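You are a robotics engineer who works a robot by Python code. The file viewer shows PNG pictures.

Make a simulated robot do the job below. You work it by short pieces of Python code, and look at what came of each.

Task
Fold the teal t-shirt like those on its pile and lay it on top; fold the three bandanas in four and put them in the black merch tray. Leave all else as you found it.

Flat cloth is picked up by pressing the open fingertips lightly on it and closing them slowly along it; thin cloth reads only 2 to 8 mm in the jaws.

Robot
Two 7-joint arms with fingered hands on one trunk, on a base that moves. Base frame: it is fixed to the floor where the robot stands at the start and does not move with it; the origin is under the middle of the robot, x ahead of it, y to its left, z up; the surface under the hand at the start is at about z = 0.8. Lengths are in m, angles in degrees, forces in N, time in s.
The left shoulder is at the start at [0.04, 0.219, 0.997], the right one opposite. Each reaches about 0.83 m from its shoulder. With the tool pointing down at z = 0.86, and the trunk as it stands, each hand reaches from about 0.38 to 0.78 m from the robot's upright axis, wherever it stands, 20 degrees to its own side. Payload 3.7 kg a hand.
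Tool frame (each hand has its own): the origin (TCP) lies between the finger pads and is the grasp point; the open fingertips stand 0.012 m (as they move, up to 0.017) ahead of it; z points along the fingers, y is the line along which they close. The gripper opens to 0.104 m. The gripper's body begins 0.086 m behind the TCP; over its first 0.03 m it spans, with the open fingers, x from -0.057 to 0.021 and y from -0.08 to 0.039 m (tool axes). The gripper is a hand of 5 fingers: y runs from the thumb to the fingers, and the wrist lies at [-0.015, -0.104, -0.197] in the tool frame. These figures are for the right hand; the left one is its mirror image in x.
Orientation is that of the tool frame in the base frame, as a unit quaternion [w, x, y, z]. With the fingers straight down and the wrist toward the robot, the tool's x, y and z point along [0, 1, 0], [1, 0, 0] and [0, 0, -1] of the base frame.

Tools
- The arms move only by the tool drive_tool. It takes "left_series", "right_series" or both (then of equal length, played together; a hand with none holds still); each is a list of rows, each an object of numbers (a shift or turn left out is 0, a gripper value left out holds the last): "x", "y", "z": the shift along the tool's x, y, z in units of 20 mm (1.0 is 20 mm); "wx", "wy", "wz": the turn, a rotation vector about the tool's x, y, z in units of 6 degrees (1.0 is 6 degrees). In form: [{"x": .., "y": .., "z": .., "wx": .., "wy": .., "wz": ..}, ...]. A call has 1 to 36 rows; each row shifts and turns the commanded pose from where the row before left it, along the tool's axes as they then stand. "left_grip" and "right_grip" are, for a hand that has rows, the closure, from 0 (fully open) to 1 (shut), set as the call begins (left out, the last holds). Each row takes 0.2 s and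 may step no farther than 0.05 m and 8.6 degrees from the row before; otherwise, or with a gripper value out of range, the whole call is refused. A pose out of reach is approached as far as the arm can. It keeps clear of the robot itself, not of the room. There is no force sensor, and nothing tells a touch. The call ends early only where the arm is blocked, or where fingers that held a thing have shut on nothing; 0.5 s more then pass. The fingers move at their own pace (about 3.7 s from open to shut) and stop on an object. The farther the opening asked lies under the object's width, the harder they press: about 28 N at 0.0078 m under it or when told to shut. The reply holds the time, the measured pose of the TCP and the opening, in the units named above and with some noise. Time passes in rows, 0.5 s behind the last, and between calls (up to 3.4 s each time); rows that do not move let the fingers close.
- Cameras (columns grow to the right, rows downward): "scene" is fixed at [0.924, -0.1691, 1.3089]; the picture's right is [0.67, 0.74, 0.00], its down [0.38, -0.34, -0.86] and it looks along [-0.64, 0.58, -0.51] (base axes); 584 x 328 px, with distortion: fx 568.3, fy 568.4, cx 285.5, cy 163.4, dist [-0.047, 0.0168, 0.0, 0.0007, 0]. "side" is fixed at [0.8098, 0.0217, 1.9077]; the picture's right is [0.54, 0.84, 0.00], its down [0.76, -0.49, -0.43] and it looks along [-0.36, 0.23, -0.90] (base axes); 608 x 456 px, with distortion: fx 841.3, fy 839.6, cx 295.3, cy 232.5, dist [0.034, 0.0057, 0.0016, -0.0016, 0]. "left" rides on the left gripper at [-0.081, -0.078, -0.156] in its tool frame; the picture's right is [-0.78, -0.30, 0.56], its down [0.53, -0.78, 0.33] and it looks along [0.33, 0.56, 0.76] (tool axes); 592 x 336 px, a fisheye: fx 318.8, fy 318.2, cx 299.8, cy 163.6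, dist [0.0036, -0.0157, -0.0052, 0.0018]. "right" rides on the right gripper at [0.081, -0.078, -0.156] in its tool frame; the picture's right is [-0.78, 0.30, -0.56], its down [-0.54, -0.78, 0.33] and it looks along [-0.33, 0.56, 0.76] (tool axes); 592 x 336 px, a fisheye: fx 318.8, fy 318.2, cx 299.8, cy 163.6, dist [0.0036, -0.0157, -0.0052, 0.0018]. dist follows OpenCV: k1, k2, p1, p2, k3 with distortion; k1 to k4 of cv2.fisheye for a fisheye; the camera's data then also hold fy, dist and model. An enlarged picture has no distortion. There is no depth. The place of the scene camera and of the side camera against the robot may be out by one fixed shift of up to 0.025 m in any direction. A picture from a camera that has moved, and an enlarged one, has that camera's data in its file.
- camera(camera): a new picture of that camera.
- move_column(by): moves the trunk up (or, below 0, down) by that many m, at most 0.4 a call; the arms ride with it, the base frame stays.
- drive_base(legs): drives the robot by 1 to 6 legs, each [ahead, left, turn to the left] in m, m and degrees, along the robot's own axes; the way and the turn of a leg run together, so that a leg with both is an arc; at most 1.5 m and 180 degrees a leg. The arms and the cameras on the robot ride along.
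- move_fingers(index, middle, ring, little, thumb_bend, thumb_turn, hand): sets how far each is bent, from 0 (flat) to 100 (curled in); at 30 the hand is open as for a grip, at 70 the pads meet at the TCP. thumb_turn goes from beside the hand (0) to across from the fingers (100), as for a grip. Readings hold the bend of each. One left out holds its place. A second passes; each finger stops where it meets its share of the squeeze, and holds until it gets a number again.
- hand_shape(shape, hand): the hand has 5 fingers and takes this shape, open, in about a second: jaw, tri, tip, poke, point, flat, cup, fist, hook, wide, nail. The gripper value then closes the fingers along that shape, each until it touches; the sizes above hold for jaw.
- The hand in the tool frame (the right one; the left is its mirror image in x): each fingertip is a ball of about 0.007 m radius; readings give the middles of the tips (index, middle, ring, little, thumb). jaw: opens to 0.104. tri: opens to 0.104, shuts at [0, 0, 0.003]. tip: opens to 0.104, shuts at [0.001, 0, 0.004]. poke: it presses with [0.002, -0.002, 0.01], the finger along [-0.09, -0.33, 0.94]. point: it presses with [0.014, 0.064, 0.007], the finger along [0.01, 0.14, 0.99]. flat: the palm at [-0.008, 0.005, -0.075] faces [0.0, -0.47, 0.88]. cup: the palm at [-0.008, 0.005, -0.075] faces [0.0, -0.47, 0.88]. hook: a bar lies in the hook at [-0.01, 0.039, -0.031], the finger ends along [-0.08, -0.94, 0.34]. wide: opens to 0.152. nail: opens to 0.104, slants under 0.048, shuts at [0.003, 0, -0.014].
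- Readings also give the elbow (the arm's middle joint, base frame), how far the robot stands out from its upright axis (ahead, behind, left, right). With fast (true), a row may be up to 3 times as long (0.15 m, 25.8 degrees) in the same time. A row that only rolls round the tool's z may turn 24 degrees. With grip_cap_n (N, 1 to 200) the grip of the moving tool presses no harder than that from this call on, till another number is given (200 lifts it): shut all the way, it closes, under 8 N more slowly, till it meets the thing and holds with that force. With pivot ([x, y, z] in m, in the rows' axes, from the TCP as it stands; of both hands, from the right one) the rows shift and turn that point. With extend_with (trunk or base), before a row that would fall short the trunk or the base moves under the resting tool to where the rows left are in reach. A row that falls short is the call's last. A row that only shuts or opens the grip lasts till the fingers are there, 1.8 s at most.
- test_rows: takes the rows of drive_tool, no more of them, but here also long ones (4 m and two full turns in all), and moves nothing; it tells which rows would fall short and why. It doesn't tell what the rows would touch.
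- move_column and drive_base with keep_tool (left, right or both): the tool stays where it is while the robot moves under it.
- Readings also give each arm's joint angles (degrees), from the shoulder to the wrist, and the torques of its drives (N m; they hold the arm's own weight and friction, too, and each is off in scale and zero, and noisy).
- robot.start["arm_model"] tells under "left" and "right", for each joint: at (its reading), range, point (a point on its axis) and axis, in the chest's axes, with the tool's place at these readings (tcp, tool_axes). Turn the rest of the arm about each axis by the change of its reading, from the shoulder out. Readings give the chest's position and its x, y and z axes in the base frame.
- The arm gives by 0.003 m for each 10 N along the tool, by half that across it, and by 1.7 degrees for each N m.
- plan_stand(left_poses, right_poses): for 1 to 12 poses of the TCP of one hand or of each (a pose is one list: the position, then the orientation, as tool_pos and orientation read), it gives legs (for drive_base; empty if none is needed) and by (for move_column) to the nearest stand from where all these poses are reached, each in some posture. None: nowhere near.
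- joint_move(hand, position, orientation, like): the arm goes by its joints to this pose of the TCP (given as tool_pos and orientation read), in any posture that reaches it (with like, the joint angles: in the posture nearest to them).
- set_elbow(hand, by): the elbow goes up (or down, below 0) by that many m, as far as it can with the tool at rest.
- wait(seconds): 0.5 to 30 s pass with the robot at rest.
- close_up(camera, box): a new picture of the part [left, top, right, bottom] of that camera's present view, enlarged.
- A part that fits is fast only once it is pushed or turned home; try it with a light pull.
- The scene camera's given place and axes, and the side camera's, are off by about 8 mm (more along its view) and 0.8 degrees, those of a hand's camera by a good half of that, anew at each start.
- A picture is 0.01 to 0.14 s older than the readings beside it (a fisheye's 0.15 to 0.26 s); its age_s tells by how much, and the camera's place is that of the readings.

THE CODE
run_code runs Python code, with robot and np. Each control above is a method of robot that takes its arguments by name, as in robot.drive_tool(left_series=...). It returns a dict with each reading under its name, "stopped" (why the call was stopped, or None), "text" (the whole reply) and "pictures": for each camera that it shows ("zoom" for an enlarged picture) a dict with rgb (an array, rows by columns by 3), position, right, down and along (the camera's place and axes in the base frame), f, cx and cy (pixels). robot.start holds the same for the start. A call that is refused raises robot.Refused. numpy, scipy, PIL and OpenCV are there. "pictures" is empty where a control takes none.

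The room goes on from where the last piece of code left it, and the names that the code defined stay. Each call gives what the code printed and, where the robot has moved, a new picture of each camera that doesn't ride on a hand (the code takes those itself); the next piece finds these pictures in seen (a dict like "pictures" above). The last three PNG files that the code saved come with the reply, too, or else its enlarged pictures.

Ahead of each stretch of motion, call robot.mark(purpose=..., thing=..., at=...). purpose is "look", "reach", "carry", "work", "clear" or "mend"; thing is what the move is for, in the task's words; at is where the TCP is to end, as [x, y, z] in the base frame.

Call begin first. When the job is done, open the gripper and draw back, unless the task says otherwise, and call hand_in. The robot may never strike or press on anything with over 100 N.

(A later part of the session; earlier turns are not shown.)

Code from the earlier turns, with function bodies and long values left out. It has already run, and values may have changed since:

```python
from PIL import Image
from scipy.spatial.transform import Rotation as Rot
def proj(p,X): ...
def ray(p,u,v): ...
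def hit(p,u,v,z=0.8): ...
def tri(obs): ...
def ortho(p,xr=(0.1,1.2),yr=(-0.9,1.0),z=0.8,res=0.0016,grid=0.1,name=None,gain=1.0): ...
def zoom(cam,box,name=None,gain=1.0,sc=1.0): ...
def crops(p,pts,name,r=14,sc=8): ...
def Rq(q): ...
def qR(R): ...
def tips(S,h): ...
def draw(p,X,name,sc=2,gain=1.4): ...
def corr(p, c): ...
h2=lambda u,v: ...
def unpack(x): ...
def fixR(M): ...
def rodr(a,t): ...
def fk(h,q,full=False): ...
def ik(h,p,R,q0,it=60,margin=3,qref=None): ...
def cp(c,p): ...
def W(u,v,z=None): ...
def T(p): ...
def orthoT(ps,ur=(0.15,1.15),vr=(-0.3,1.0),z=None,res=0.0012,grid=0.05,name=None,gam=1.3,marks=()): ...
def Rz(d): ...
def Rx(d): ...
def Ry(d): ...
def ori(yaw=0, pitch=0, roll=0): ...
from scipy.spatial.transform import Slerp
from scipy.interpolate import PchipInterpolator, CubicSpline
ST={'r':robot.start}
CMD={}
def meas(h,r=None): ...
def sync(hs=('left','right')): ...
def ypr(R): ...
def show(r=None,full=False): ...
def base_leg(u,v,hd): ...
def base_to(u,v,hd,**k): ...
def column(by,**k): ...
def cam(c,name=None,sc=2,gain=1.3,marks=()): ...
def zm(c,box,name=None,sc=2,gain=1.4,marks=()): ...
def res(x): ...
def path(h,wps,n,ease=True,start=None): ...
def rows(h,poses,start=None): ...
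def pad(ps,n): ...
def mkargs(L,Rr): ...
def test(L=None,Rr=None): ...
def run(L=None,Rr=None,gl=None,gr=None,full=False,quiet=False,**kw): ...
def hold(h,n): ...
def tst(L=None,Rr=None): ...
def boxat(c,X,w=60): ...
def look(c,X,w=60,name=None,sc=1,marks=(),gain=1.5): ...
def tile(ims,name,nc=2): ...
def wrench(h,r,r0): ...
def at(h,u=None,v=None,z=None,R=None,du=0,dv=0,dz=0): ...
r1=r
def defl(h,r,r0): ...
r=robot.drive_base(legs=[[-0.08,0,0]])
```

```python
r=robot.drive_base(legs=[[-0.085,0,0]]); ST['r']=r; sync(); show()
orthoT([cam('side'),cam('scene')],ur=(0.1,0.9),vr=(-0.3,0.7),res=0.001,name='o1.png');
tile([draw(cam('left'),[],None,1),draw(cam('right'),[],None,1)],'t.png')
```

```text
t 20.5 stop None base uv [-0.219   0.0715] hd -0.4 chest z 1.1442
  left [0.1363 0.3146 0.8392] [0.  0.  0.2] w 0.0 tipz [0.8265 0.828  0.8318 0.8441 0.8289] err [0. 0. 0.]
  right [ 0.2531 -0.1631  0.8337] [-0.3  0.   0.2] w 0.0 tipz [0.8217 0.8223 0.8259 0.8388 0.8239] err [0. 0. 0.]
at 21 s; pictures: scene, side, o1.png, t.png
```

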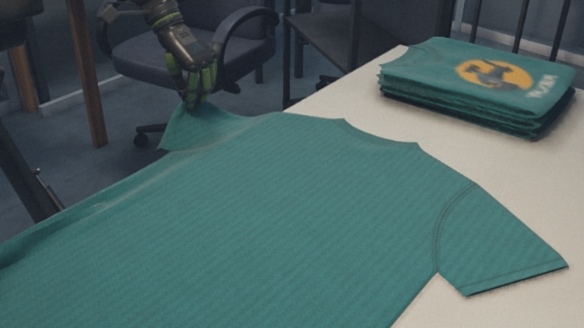

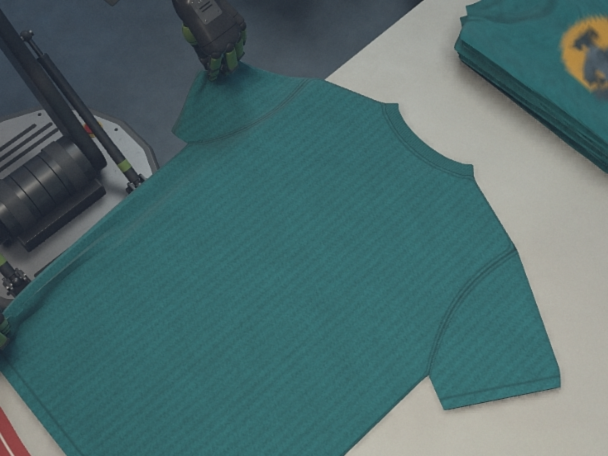

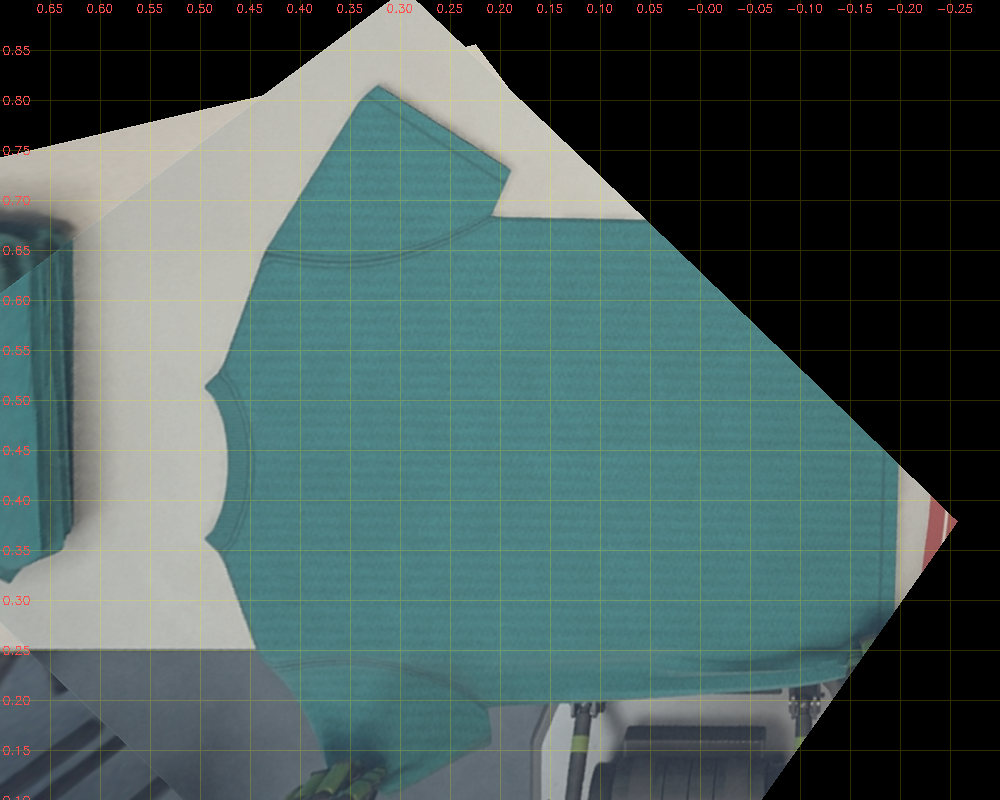

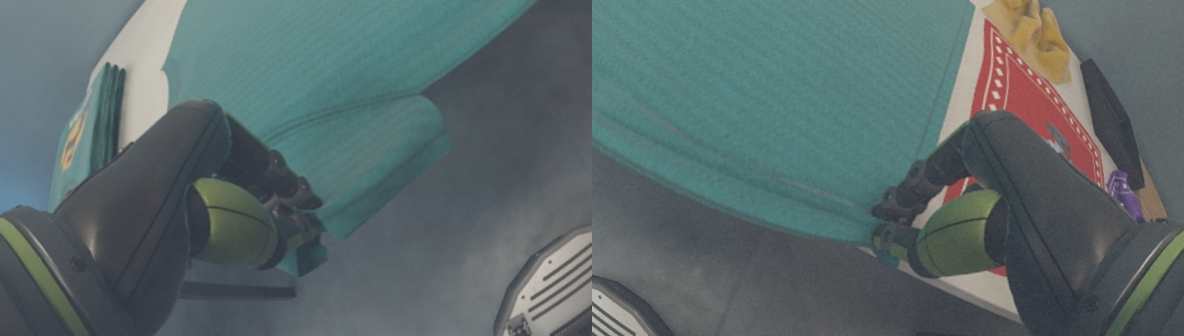

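```python
def seq(h,wps,n_per,start=None):
    """spline through waypoints, with n_per[i] rows for segment i (keeps two hands in step)"""
    p0,Rr=start or CMD[h]; Ps=np.array([p0]+[w[0] for w in wps]); Rs=[Rr]
    for w in wps: Rs.append(w[1] if w[1] is not None else Rs[-1])
    if np.isscalar(n_per): n_per=[n_per]*len(wps)
    s=np.r_[0,np.cumsum(n_per)].astype(float); t=np.arange(1,s[-1]+1)
    pos=PchipInterpolator(s,Ps)(t) if len(s)>2 else Ps[0]+t[:,None]/s[-1]*(Ps[1]-Ps[0])
    return list(zip(pos,Slerp(s,Rot.from_matrix(np.array(Rs)))(t).as_matrix()))
LW=[(W(0.20,0.314,0.897),ori(0,-3)),(W(0.27,0.313,0.952),ori(0,-8)),(W(0.325,0.312,0.96),ori(0,-12)),(W(0.385,0.311,0.925),ori(0,-15))]
RW=[(W(0.283,-0.163,0.862),ori(0,-6)),(W(0.315,-0.164,0.892),ori(0,-14)),(W(0.335,-0.165,0.897),ori(0,-22)),(W(0.345,-0.165,0.882),ori(0,-30))]
Lp=seq('left',LW,[4,3,3,3]);Rp=seq('right',RW,[4,3,3,3])
tst(Lp+seq('left',[(W(0.46,0.31,0.83),ori(0,-15))],5,Lp[-1]),Rp+seq('right',[(W(0.335,-0.165,0.825),ori(0,-35))],5,Rp[-1]))
robot.mark(purpose='work',thing='teal t-shirt',at=list(W(0.456,0.31,0.83)))
r=run(Lp,Rp)
def views(name='t.png',w=100):
    tile([look('scene',CMD['left'][0]-[0,0,0.05],w*1.2)[1],look('side',CMD['left'][0]-[0,0,0.05],w)[1],draw(cam('left'),[],None,1),draw(cam('right'),[],None,1)],name)
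views()
```

```text
['every row is in reach']
t 24.3 stop None base uv [-0.2188  0.0715] hd -0.4 chest z 1.1444
  left [0.3848 0.3105 0.9255] [ -0.1 -14.7   0.1] w 0.0 tipz [0.9117 0.9135 0.9181 0.9297 0.9169] err [-0.2 -0.5  0.5]
  right [ 0.3448 -0.1654  0.8822] [  0.  -30.   -0.2] w 0.0 tipz [0.868  0.869  0.8745 0.8849 0.877 ] err [-0.2 -0.4  0.2]
at 25 s; pictures: scene, side, t.png
```

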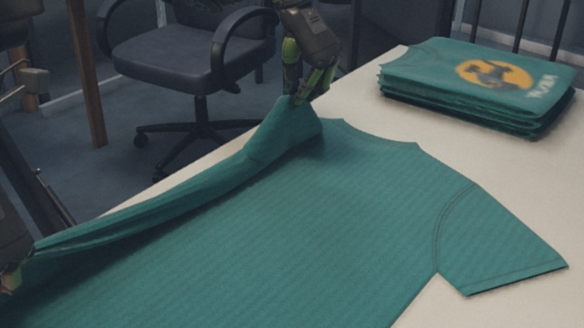

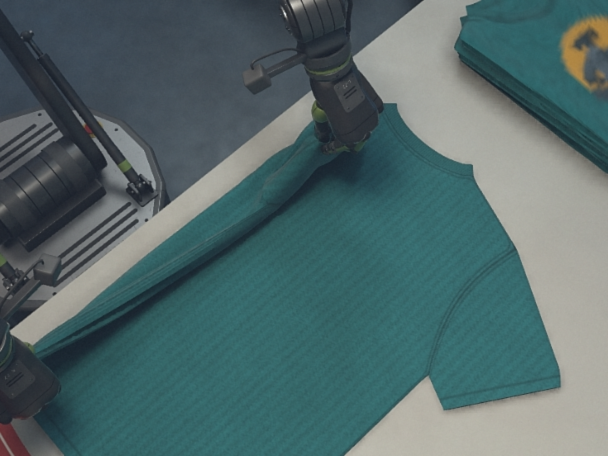

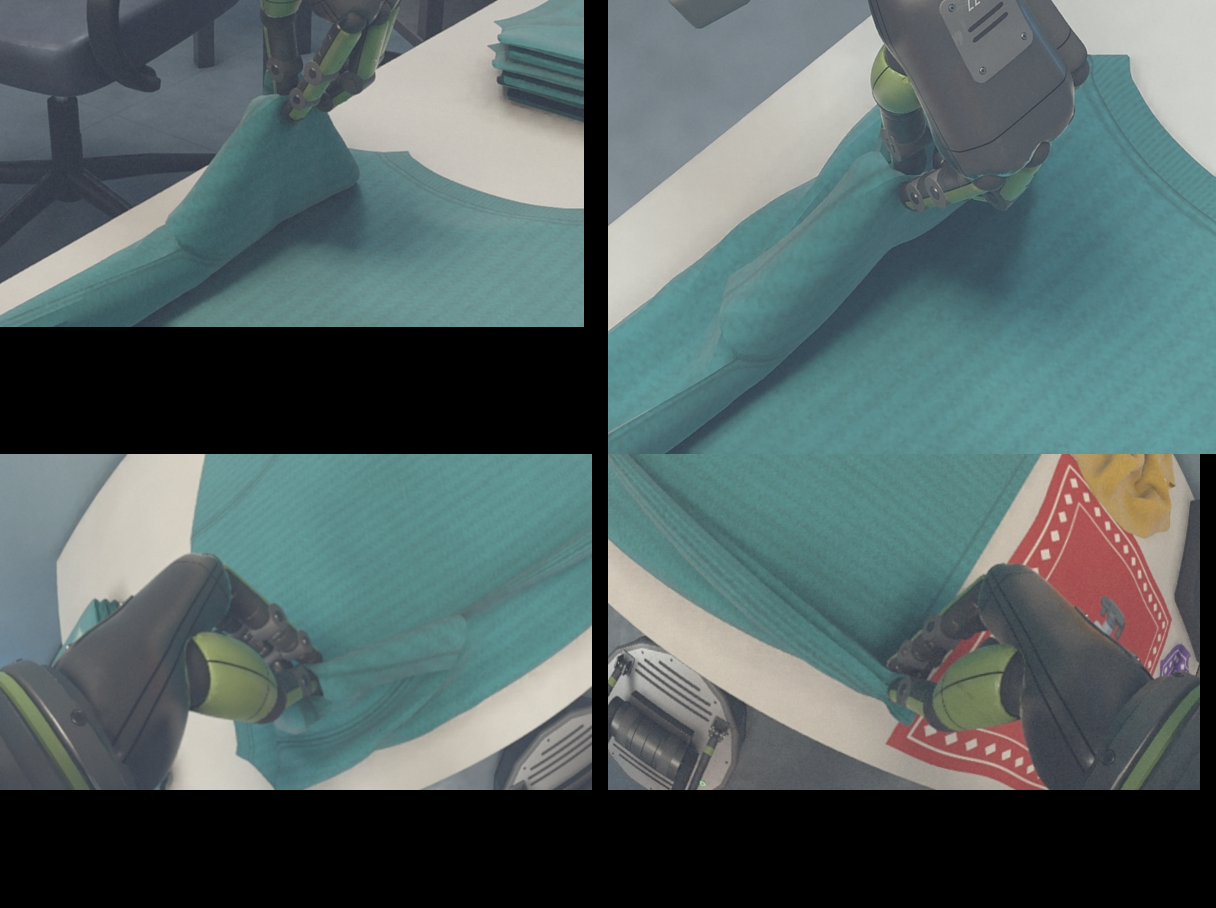

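```python
Lp=seq('left',[(W(0.43,0.31,0.872),ori(0,-18)),(W(0.457,0.31,0.835),ori(0,-20))],[3,3])
Rp=seq('right',[(W(0.347,-0.165,0.855),ori(0,-36)),(W(0.342,-0.165,0.828),ori(0,-42))],[3,3])
tst(Lp,Rp)
r=run(Lp,Rp,full=True)
views(); orthoT([cam('side'),cam('scene')],ur=(0.2,0.85),vr=(-0.3,0.6),z=0.81,res=0.0008,name='o1.png');
```

```text
['every row is in reach']
t 27.7 stop None base uv [-0.2189  0.0715] hd -0.4 chest z 1.1444
  left [0.4599 0.3095 0.8346] [ -0.4 -19.9  -0.4] w 0.0 tipz [0.8207 0.8223 0.827  0.8381 0.8267] err [ 2.9 -0.5 -0.4]
    q [74.3, 10.0, -40.4, 20.6, 40.4, -72.5, 3.8] tau [18.78, 0.85, 1.18, 3.86, -0.12, 0.34, -0.07] bend [67.0, 71.0, 72.0, 72.0, 72.0, 100.0] elb [0.1321 0.3329 1.074 ]
  right [ 0.343  -0.1663  0.828 ] [  0.1 -41.9   0.1] w 0.0 tipz [0.8135 0.8147 0.8203 0.8287 0.8245] err [ 1.  -1.3 -0. ]
    q [76.2, 24.0, -78.5, 44.3, -101.4, 89.4, -160.7] tau [22.34, 1.16, 4.78, 0.44, -0.14, 0.23, -0.18] bend [67.0, 70.0, 72.0, 72.0, 70.0, 100.0] elb [ 0.1117 -0.2593  1.0779]
at 29 s; pictures: scene, side, t.png, o1.png
```

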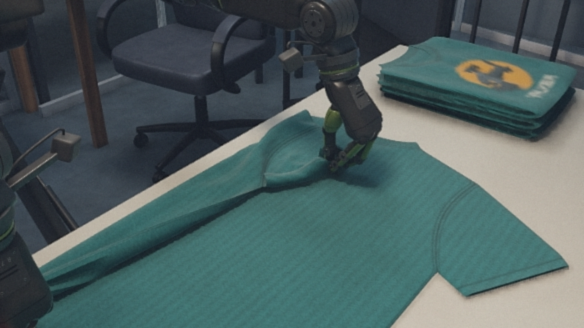

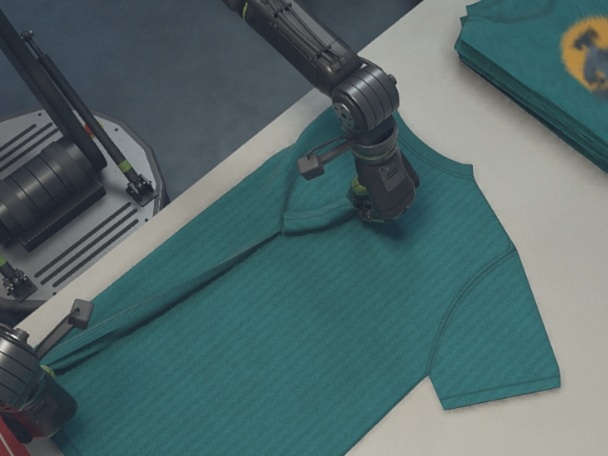

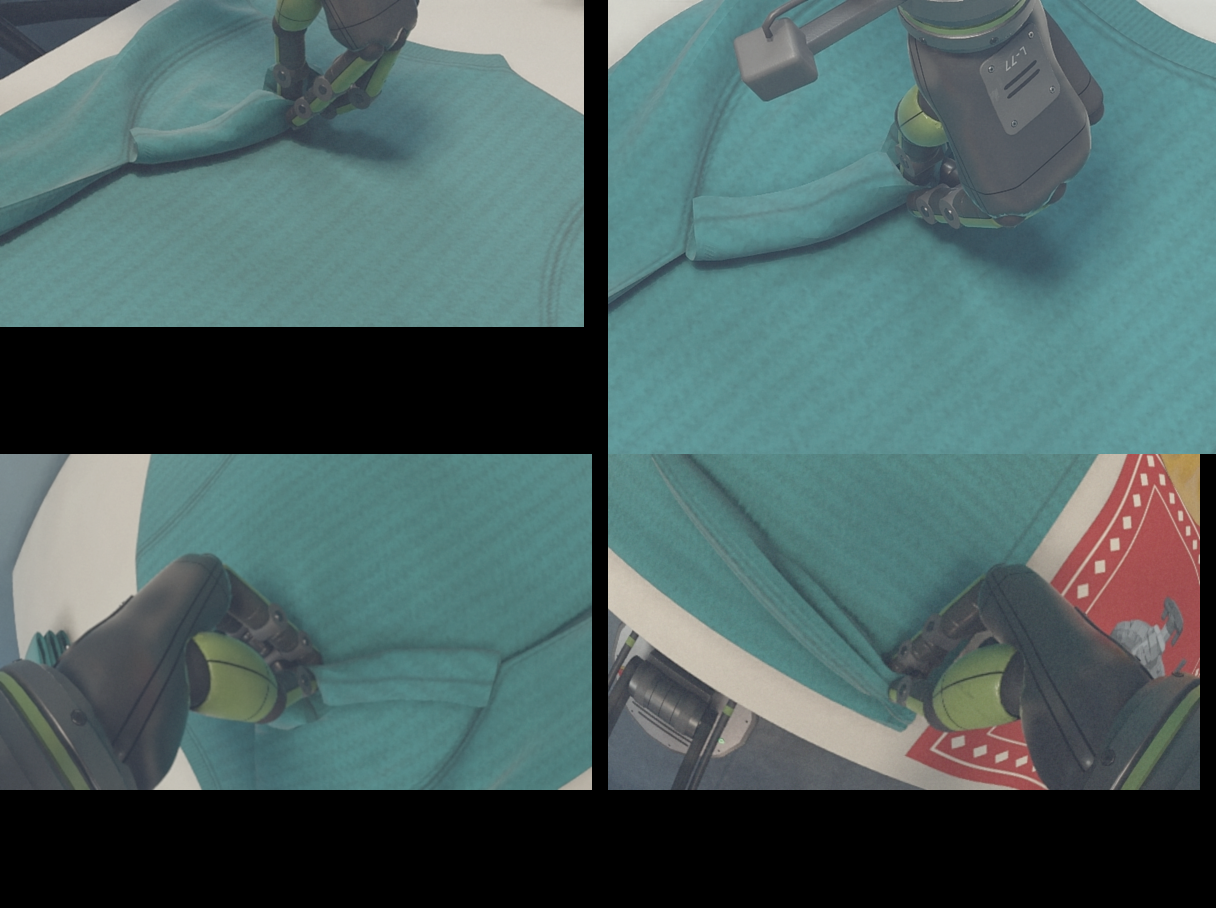

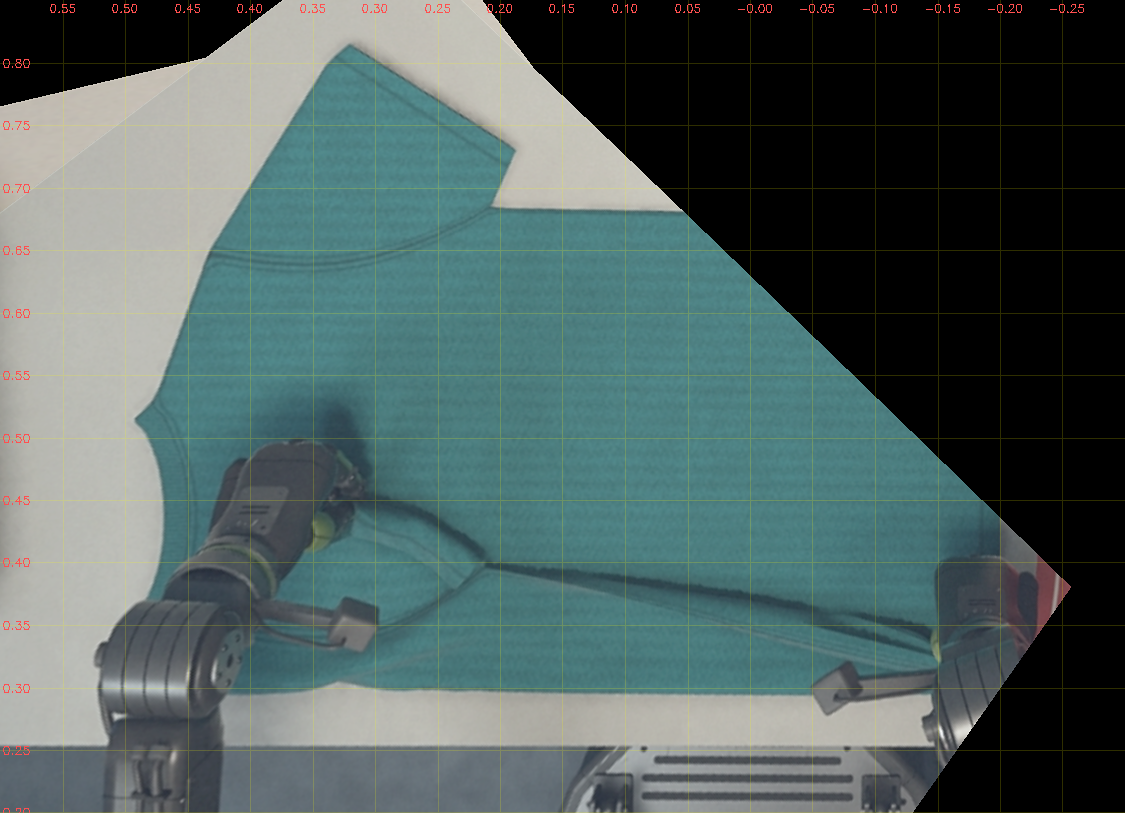

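```python
robot.mark(purpose='clear',thing='teal t-shirt',at=list(W(0.55,0.31,0.83)))
Lp=seq('left',[(W(0.476,0.31,0.832),ori(0,-8))],[5])
Rp=seq('right',[(W(0.358,-0.165,0.826),ori(0,-15))],[5])
r=run(Lp,Rp,gl=0.7,gr=0.7,full=False)
views(); orthoT([cam('side'),cam('scene')],ur=(0.2,0.85),vr=(-0.3,0.6),z=0.81,res=0.0008,name='o1.png');
```

```text
t 30.3 stop None base uv [-0.2189  0.0715] hd -0.4 chest z 1.1443
  left [0.4765 0.3097 0.8326] [ 0.1 -7.9 -0.1] w 0.0301 tipz [0.8183 0.818  0.821  0.834  0.826 ] err [ 0.5 -0.3  0.6]
  right [ 0.3574 -0.166   0.8253] [ -0.  -14.9   0.2] w 0.0322 tipz [0.8087 0.8084 0.8124 0.8243 0.8207] err [-0.6 -1.  -0.7]
at 30 s; pictures: scene, side, t.png, o1.png
```

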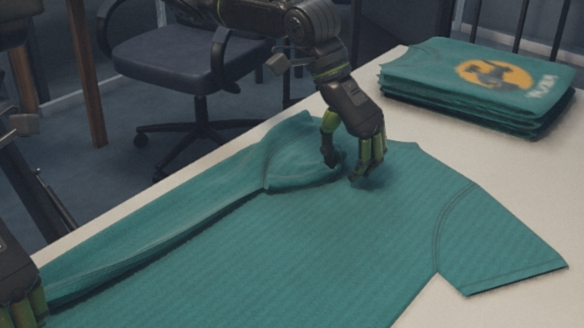

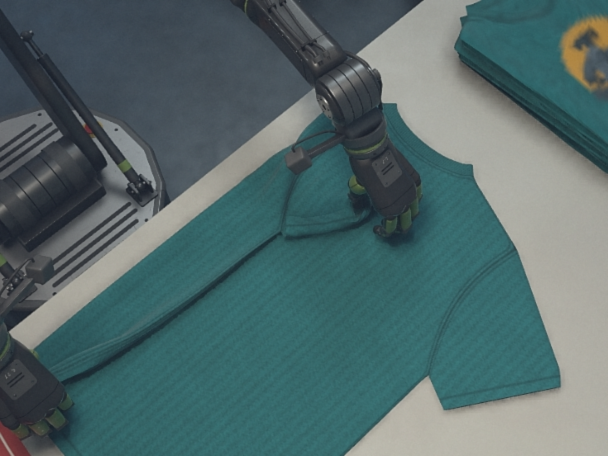

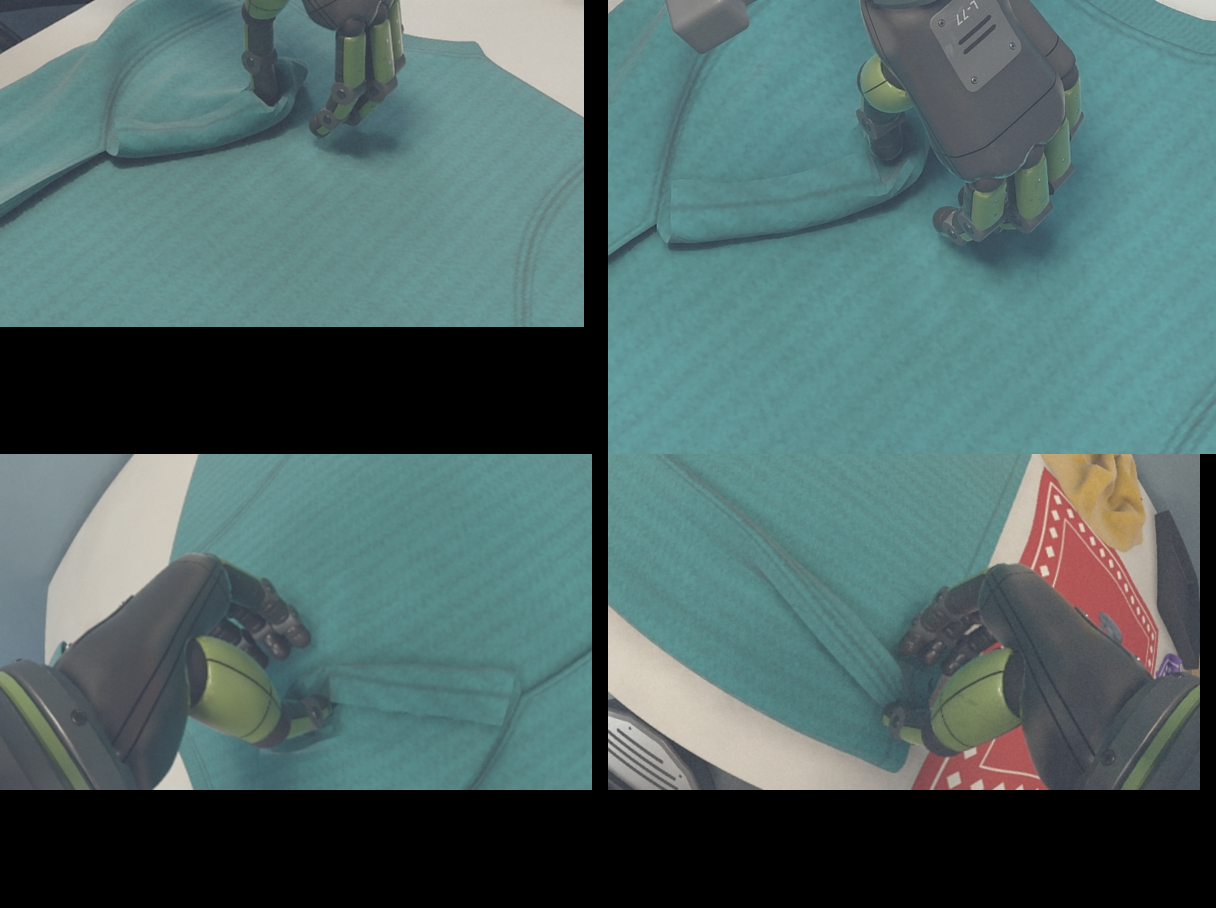

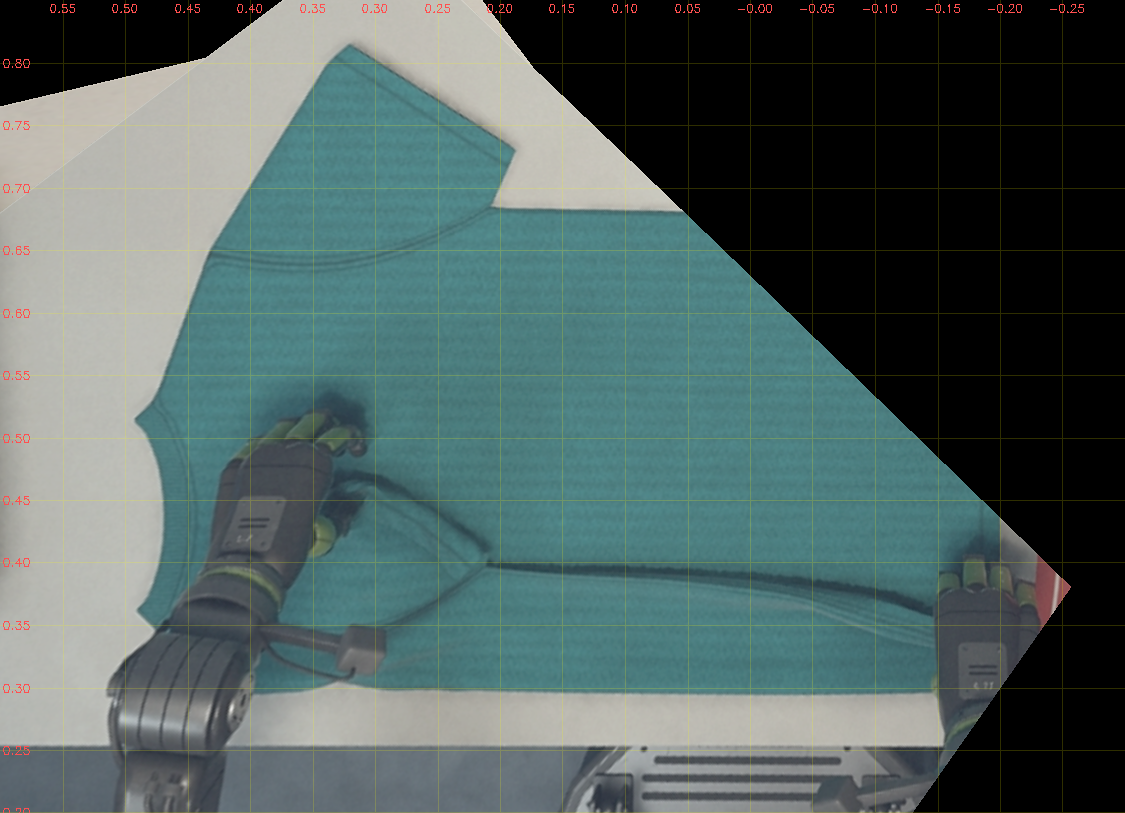

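```python
Lp=seq('left',[(W(0.495,0.305,0.829),ori(0,0)),(W(0.55,0.285,0.831),ori(0,12))],[3,5])
Rp=seq('right',[(W(0.378,-0.165,0.823),ori(0,-3)),(W(0.435,-0.165,0.825),ori(0,10))],[3,5])
tst(Lp,Rp)
r=run(Lp,Rp)
views(); orthoT([cam('side'),cam('scene')],ur=(0.2,0.85),vr=(-0.3,0.6),z=0.81,res=0.0008,name='o1.png');
```

```text
['every row is in reach']
t 32.9 stop None base uv [-0.2189  0.0715] hd -0.4 chest z 1.1443
  left [0.5506 0.2843 0.831 ] [-0.1 11.9  0. ] w 0.0301 tipz [0.8248 0.8247 0.8274 0.8408 0.8162] err [ 0.6 -0.7 -0. ]
  right [ 0.4354 -0.1666  0.8246] [-0.1  9.9 -0.1] w 0.0322 tipz [0.8176 0.8177 0.8219 0.8347 0.8101] err [ 0.4 -1.6 -0.4]
at 33 s; pictures: scene, side, t.png, o1.png
```

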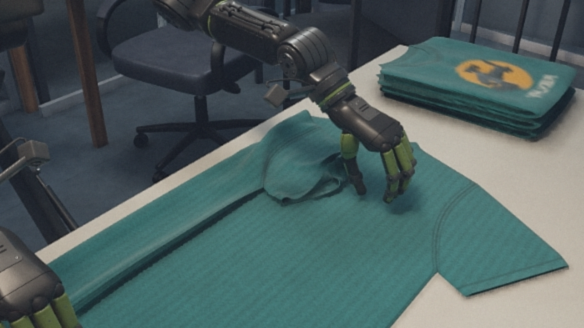

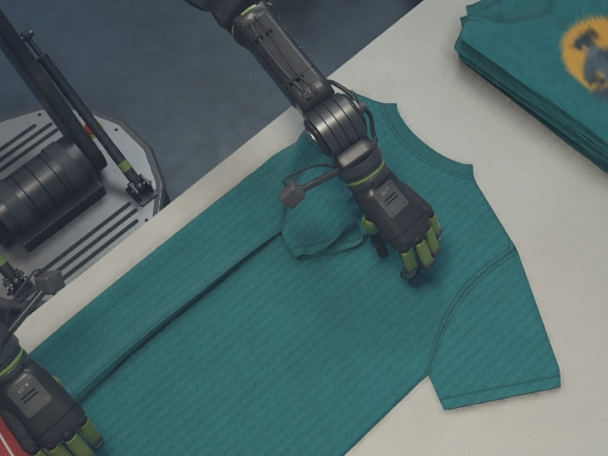

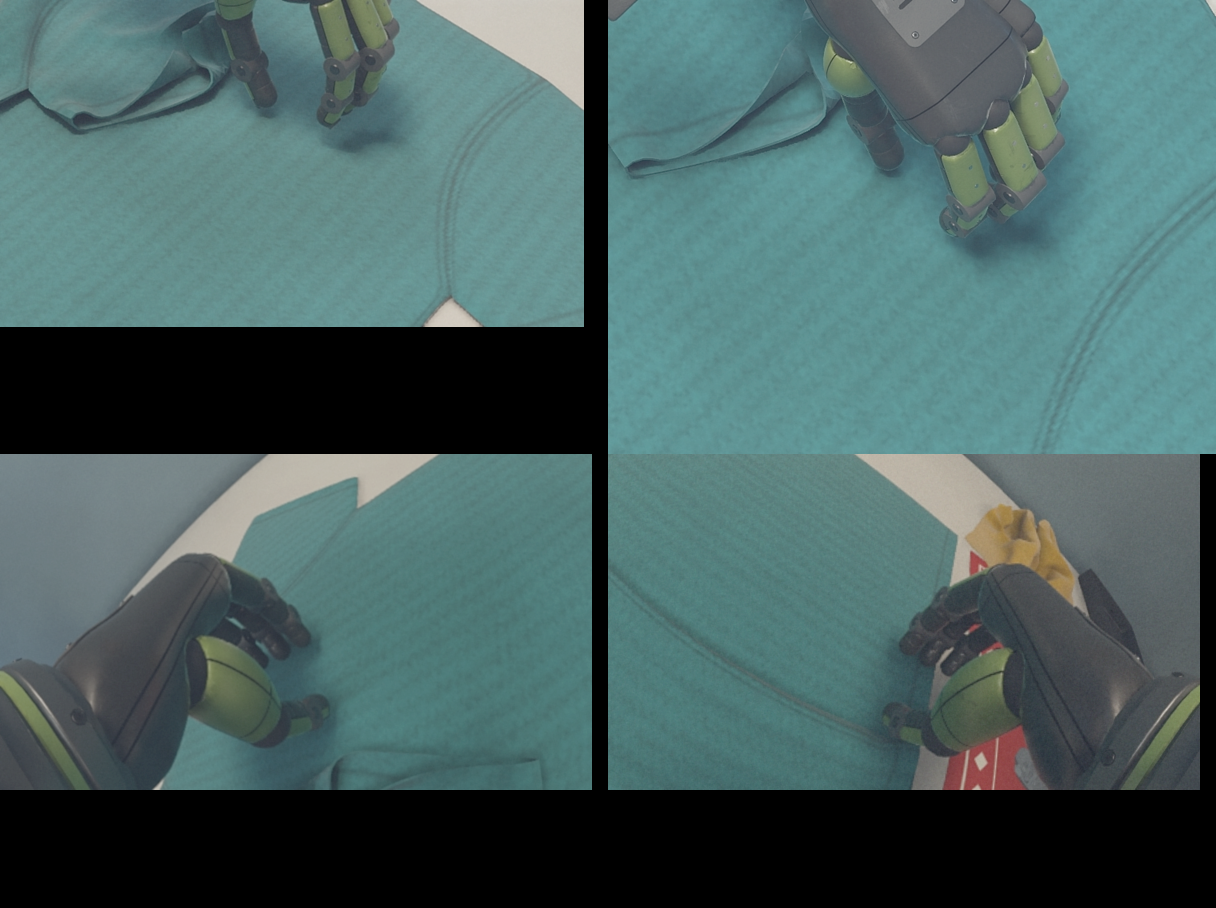

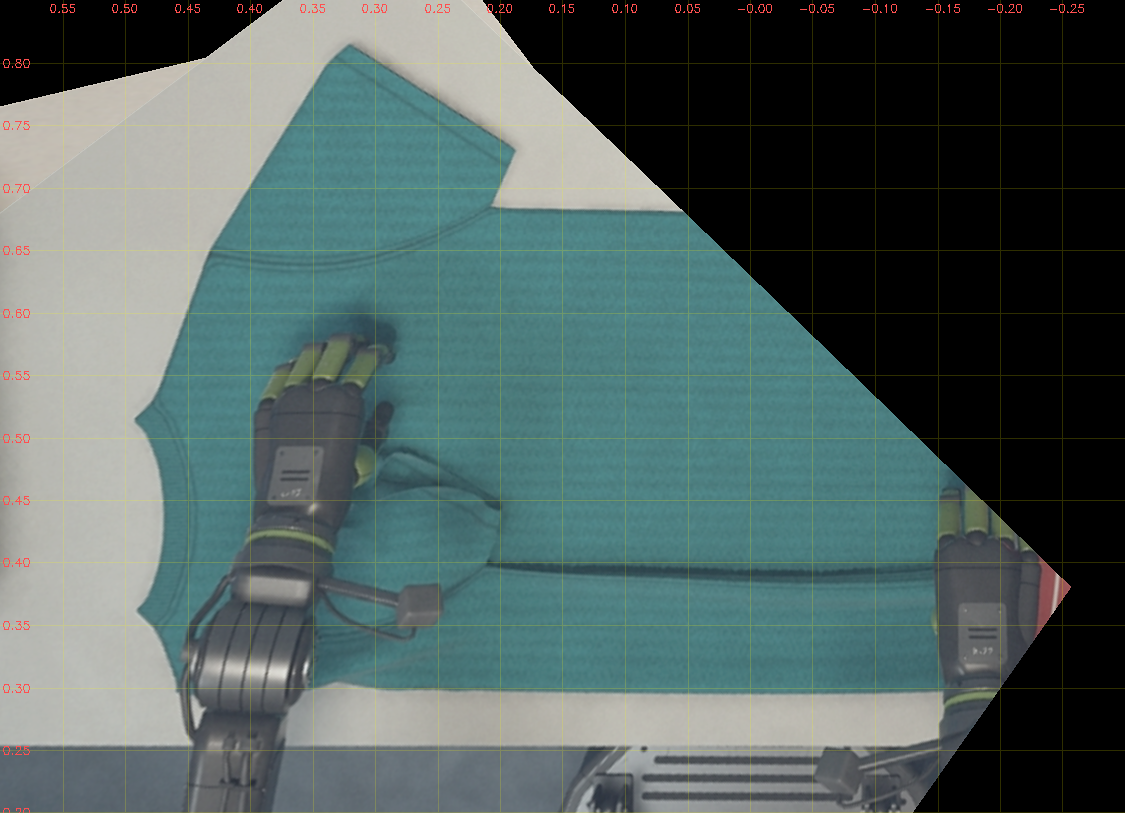

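```python
robot.mark(purpose='reach',thing='teal t-shirt',at=list(W(0.768,0.30,0.82)))
Lp=path('left',[(W(0.545,0.29,0.865),ori(-4,8)),(W(0.505,0.30,0.90),ori(-12,0))],5)
Rp=path('right',[(W(0.43,-0.168,0.86),ori(0,6)),(W(0.385,-0.172,0.90),ori(0,0))],5)
r=run(Lp,Rp,gl=0.67,gr=0.67)
r=base_to(0.04,0.072,0)
Lc=cam('left');Rc=cam('right')
orthoT([cam('side'),cam('scene')],ur=(0.2,0.85),vr=(-0.3,0.6),z=0.807,res=0.0008,name='o1.png');
tile([orthoT(Lc,(0.5,1.0),(0.05,0.55),res=0.001),orthoT(Rc,(0.5,1.0),(-0.5,0.0),res=0.001),draw(Lc,[],None,1),draw(Rc,[],None,1)],'t.png')
```

```text
t 34.4 stop None base uv [-0.2189  0.0715] hd -0.4 chest z 1.1444
  left [0.5041 0.2998 0.9007] [-12.1   0.2   0. ] w 0.0322 tipz [0.8903 0.8904 0.8931 0.9061 0.8904] err [-0.9 -0.2  0.7]
  right [ 0.3847 -0.1732  0.8996] [-0.1  0.1 -0.2] w 0.0343 tipz [0.8884 0.8892 0.8927 0.9055 0.8892] err [-0.3 -1.2 -0.4]
t 37.0 stop None base uv [0.0287 0.073 ] hd 0.2 chest z 1.1443
  left [0.7459 0.3073 0.9007] [-11.6   0.1  -0.1] w 0.0322 tipz [0.8902 0.8903 0.893  0.906  0.8905] err [0. 0. 0.]
  right [ 0.6307 -0.1659  0.8996] [ 0.4 -0.  -0.2] w 0.0343 tipz [0.8884 0.8891 0.8927 0.9054 0.8893] err [0. 0. 0.]
at 37 s; pictures: scene, side, o1.png, t.png
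```

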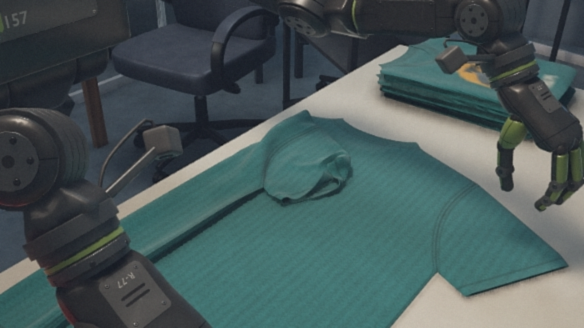

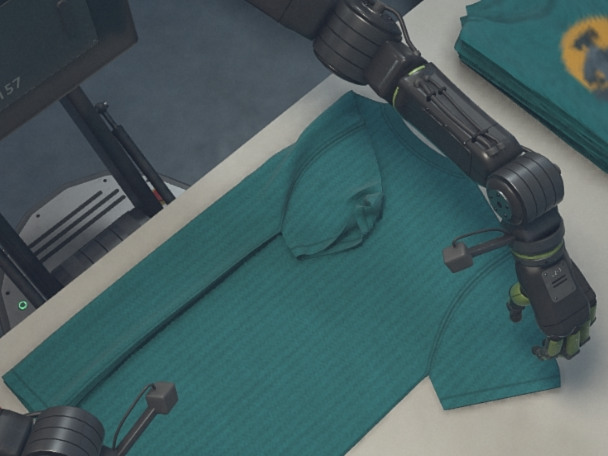

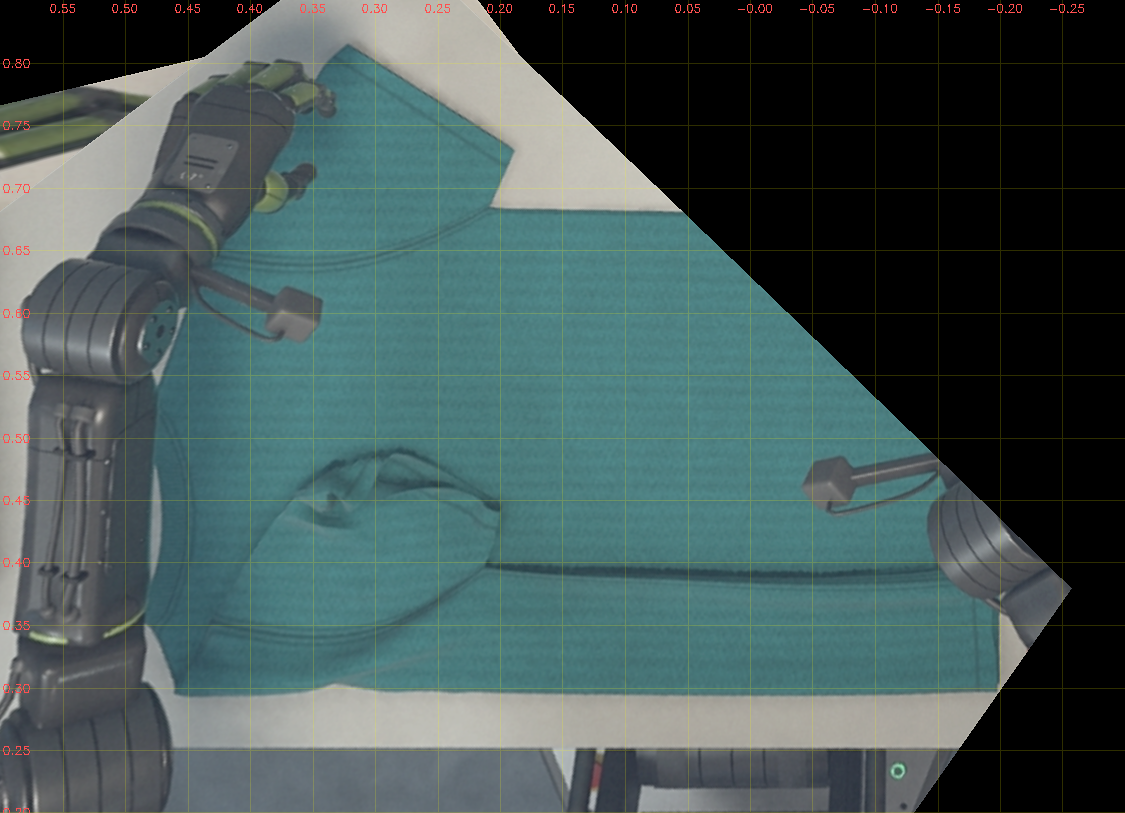

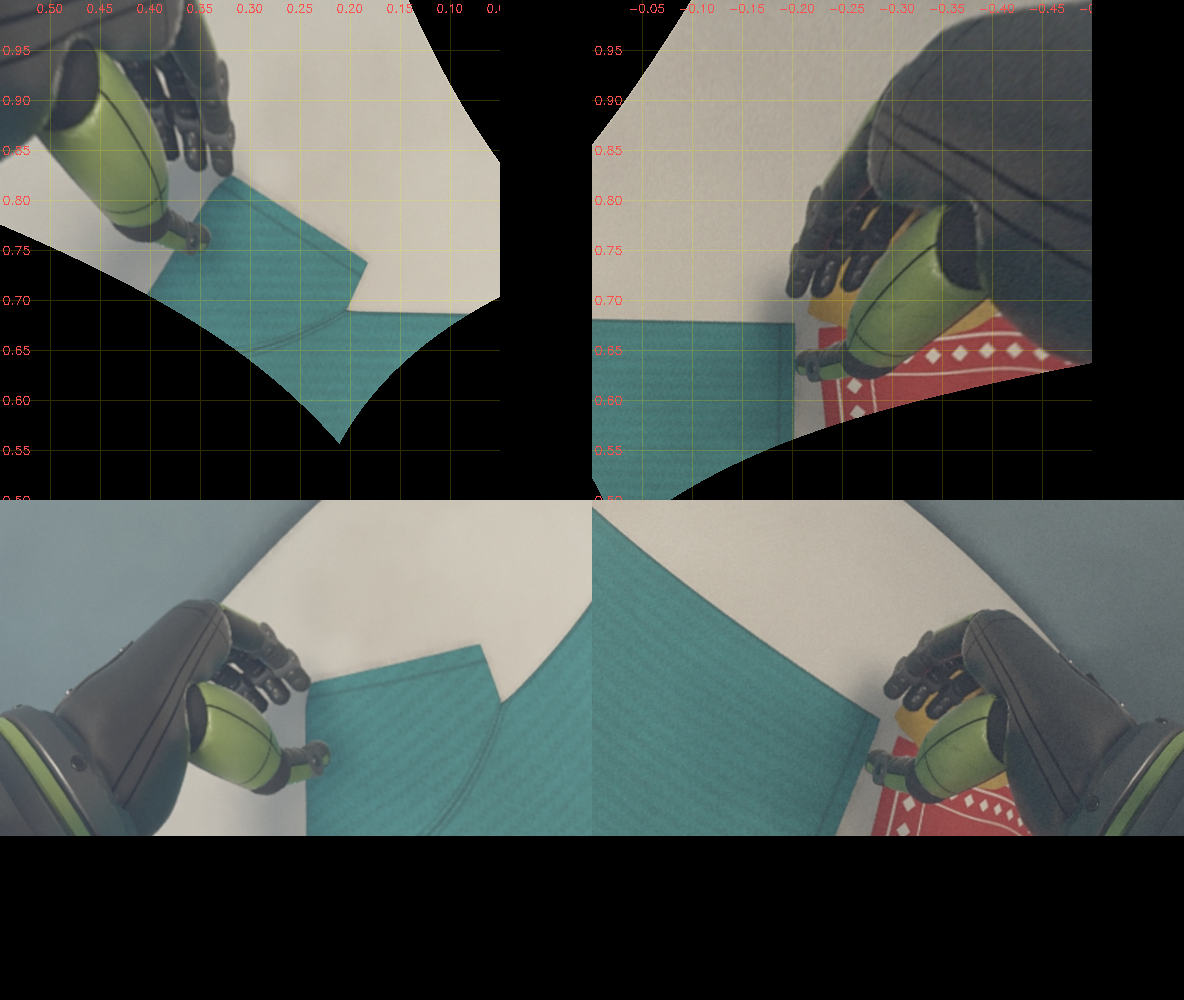

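```python
X=W(0.45,0.30,0.815)
za,a=look('scene',X,55,sc=2); zb,b=look('side',X,55,sc=2)
Image.fromarray(a).save('a.png');Image.fromarray(b).save('b.png')
```

```text
at 37 s; pictures: a.png, b.png
```

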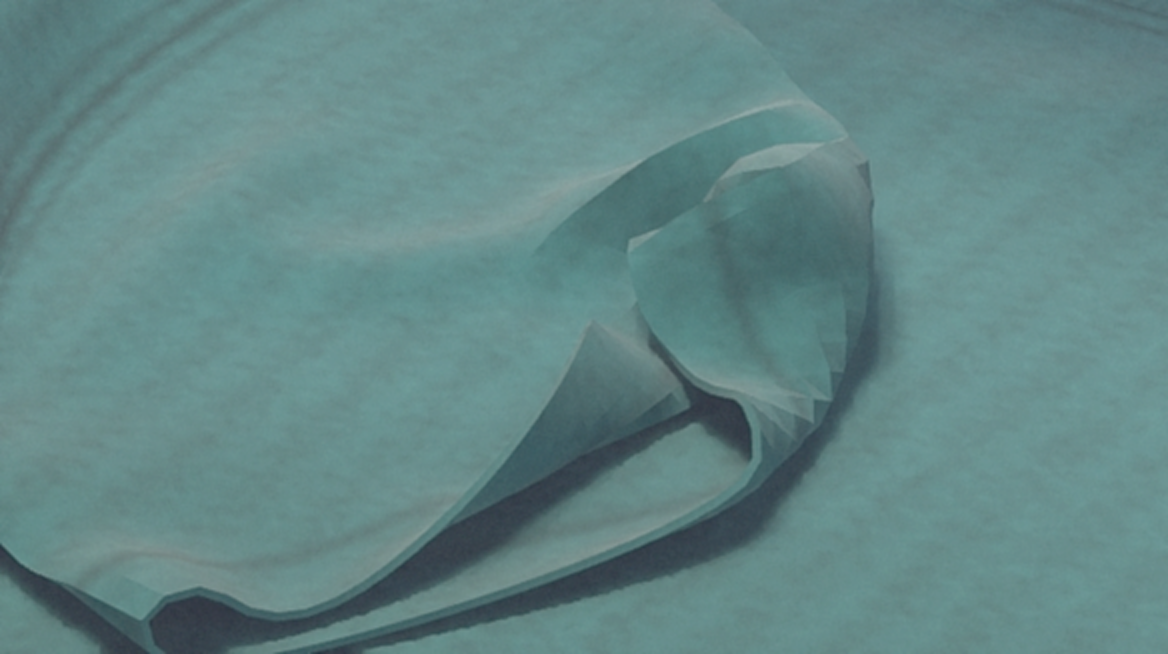

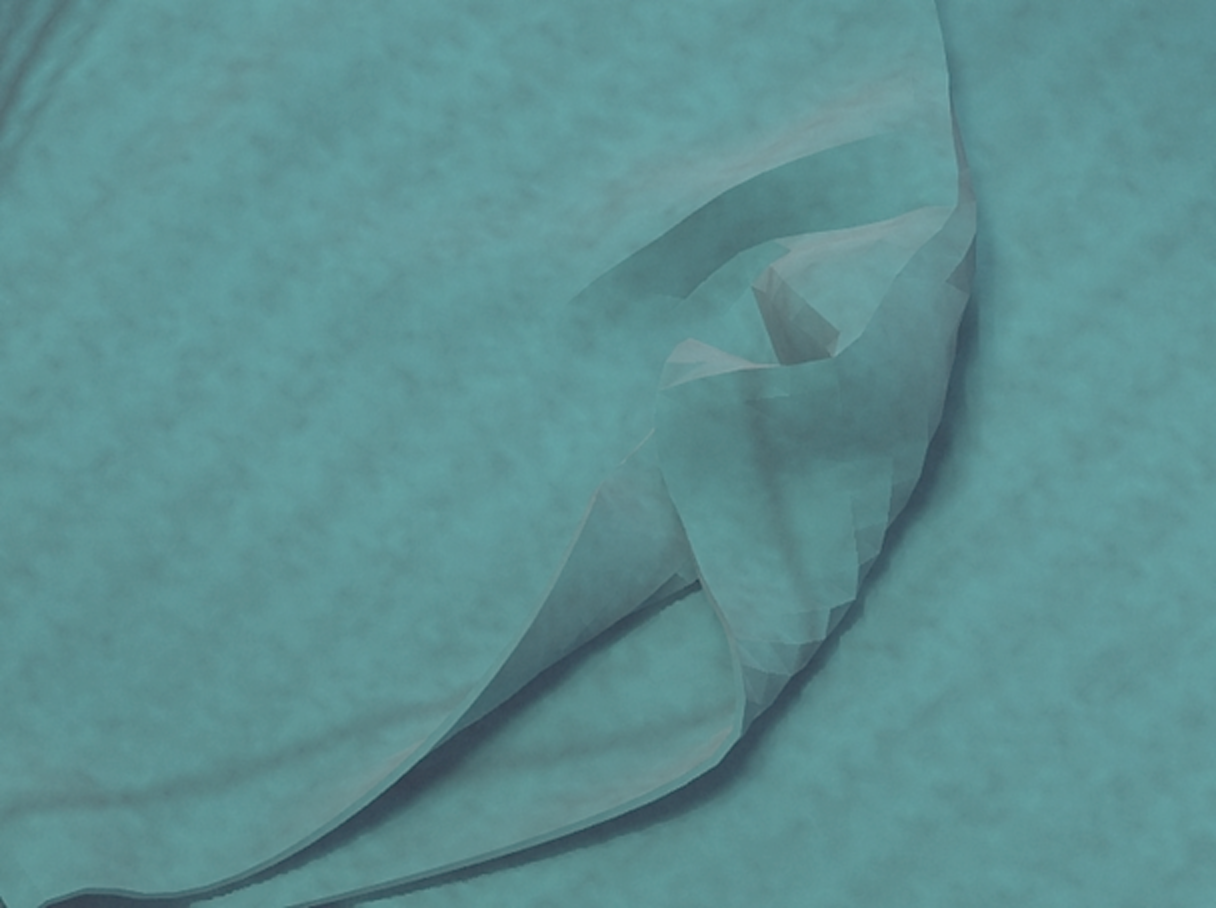

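```python
for pa,pb in [((628,243),(662,388)),((593,321),(622,464)),((755,487),(718,765)),((845,137),(955,205)),((735,160),(770,265))]:
    X,e=tri([(za,)+h2(*pa),(zb,)+h2(*pb)]); print(T(X),e)
def tippose(u,v,zb,R,tip=(0,-0.0235,0.0035)):
    return (W(u,v,zb+0.007)-R@np.array(tip),R)
Ra=ori(-10,24)
Lp=path('left',[(W(0.55,0.325,0.90),ori(-10,12)),tippose(0.415,0.335,0.855,Ra),tippose(0.405,0.335,0.822,Ra)],12)
Lq=seq('left',[tippose(0.43,0.333,0.815,Ra),tippose(0.49,0.328,0.812,Ra),tippose(0.545,0.322,0.811,Ra)],[2,4,4],Lp[-1])
tst(Lp+Lq)
```

```text
[0.4512 0.307  0.8281] [0.0004, 0.0004]
[0.4519 0.2988 0.8187] [0.0011, 0.0011]
[0.4917 0.2783 0.8167] [0.0006, 0.0006]
[0.4588 0.3547 0.827 ] [0.0002, 0.0002]
[0.4521 0.3294 0.8326] [0.0022, 0.0022]
['every row is in reach']
at 37 s; pictures: scene, side
```

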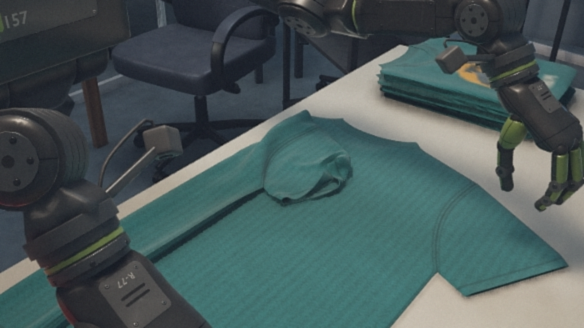

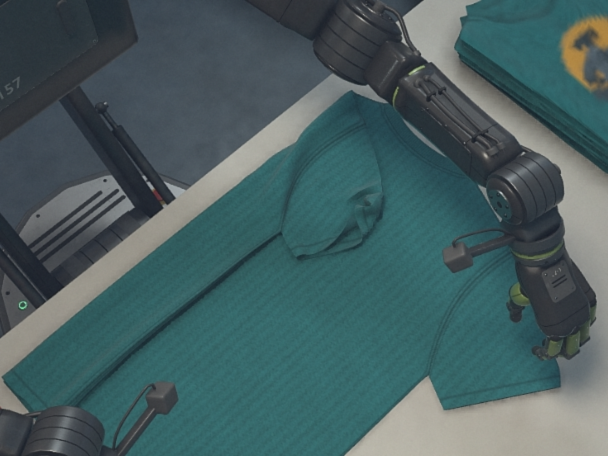

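```python
robot.mark(purpose='mend',thing='teal t-shirt',at=list(W(0.57,0.315,0.83)))
Ra=ori(-10,26)
Lp=path('left',[(W(0.55,0.32,0.90),ori(-10,12)),tippose(0.42,0.33,0.86,Ra),tippose(0.41,0.33,0.826,Ra)],12)
Lq=seq('left',[tippose(0.432,0.328,0.816,Ra),tippose(0.49,0.323,0.814,Ra),tippose(0.55,0.317,0.813,Ra)],[2,4,4],Lp[-1])
r=run(Lp+Lq,None)
X=W(0.47,0.30,0.815)
tile([look('scene',X,80)[1],look('side',X,80)[1],draw(cam('left'),[],None,1)],'t.png')
```

```text
t 41.9 stop None base uv [0.0287 0.073 ] hd 0.2 chest z 1.1448
  left [0.5692 0.3138 0.8329] [-10.3  25.9   0.3] w 0.0327 tipz [0.8334 0.8332 0.8363 0.8489 0.8122] err [-0.   0.3 -0.5]
  right [ 0.6309 -0.1657  0.8997] [ 0.4 -0.  -0.2] w 0.0343 tipz [0.8885 0.8892 0.8928 0.9055 0.8894] err [0.1 0.2 0.1]
at 42 s; pictures: scene, side, t.png
```

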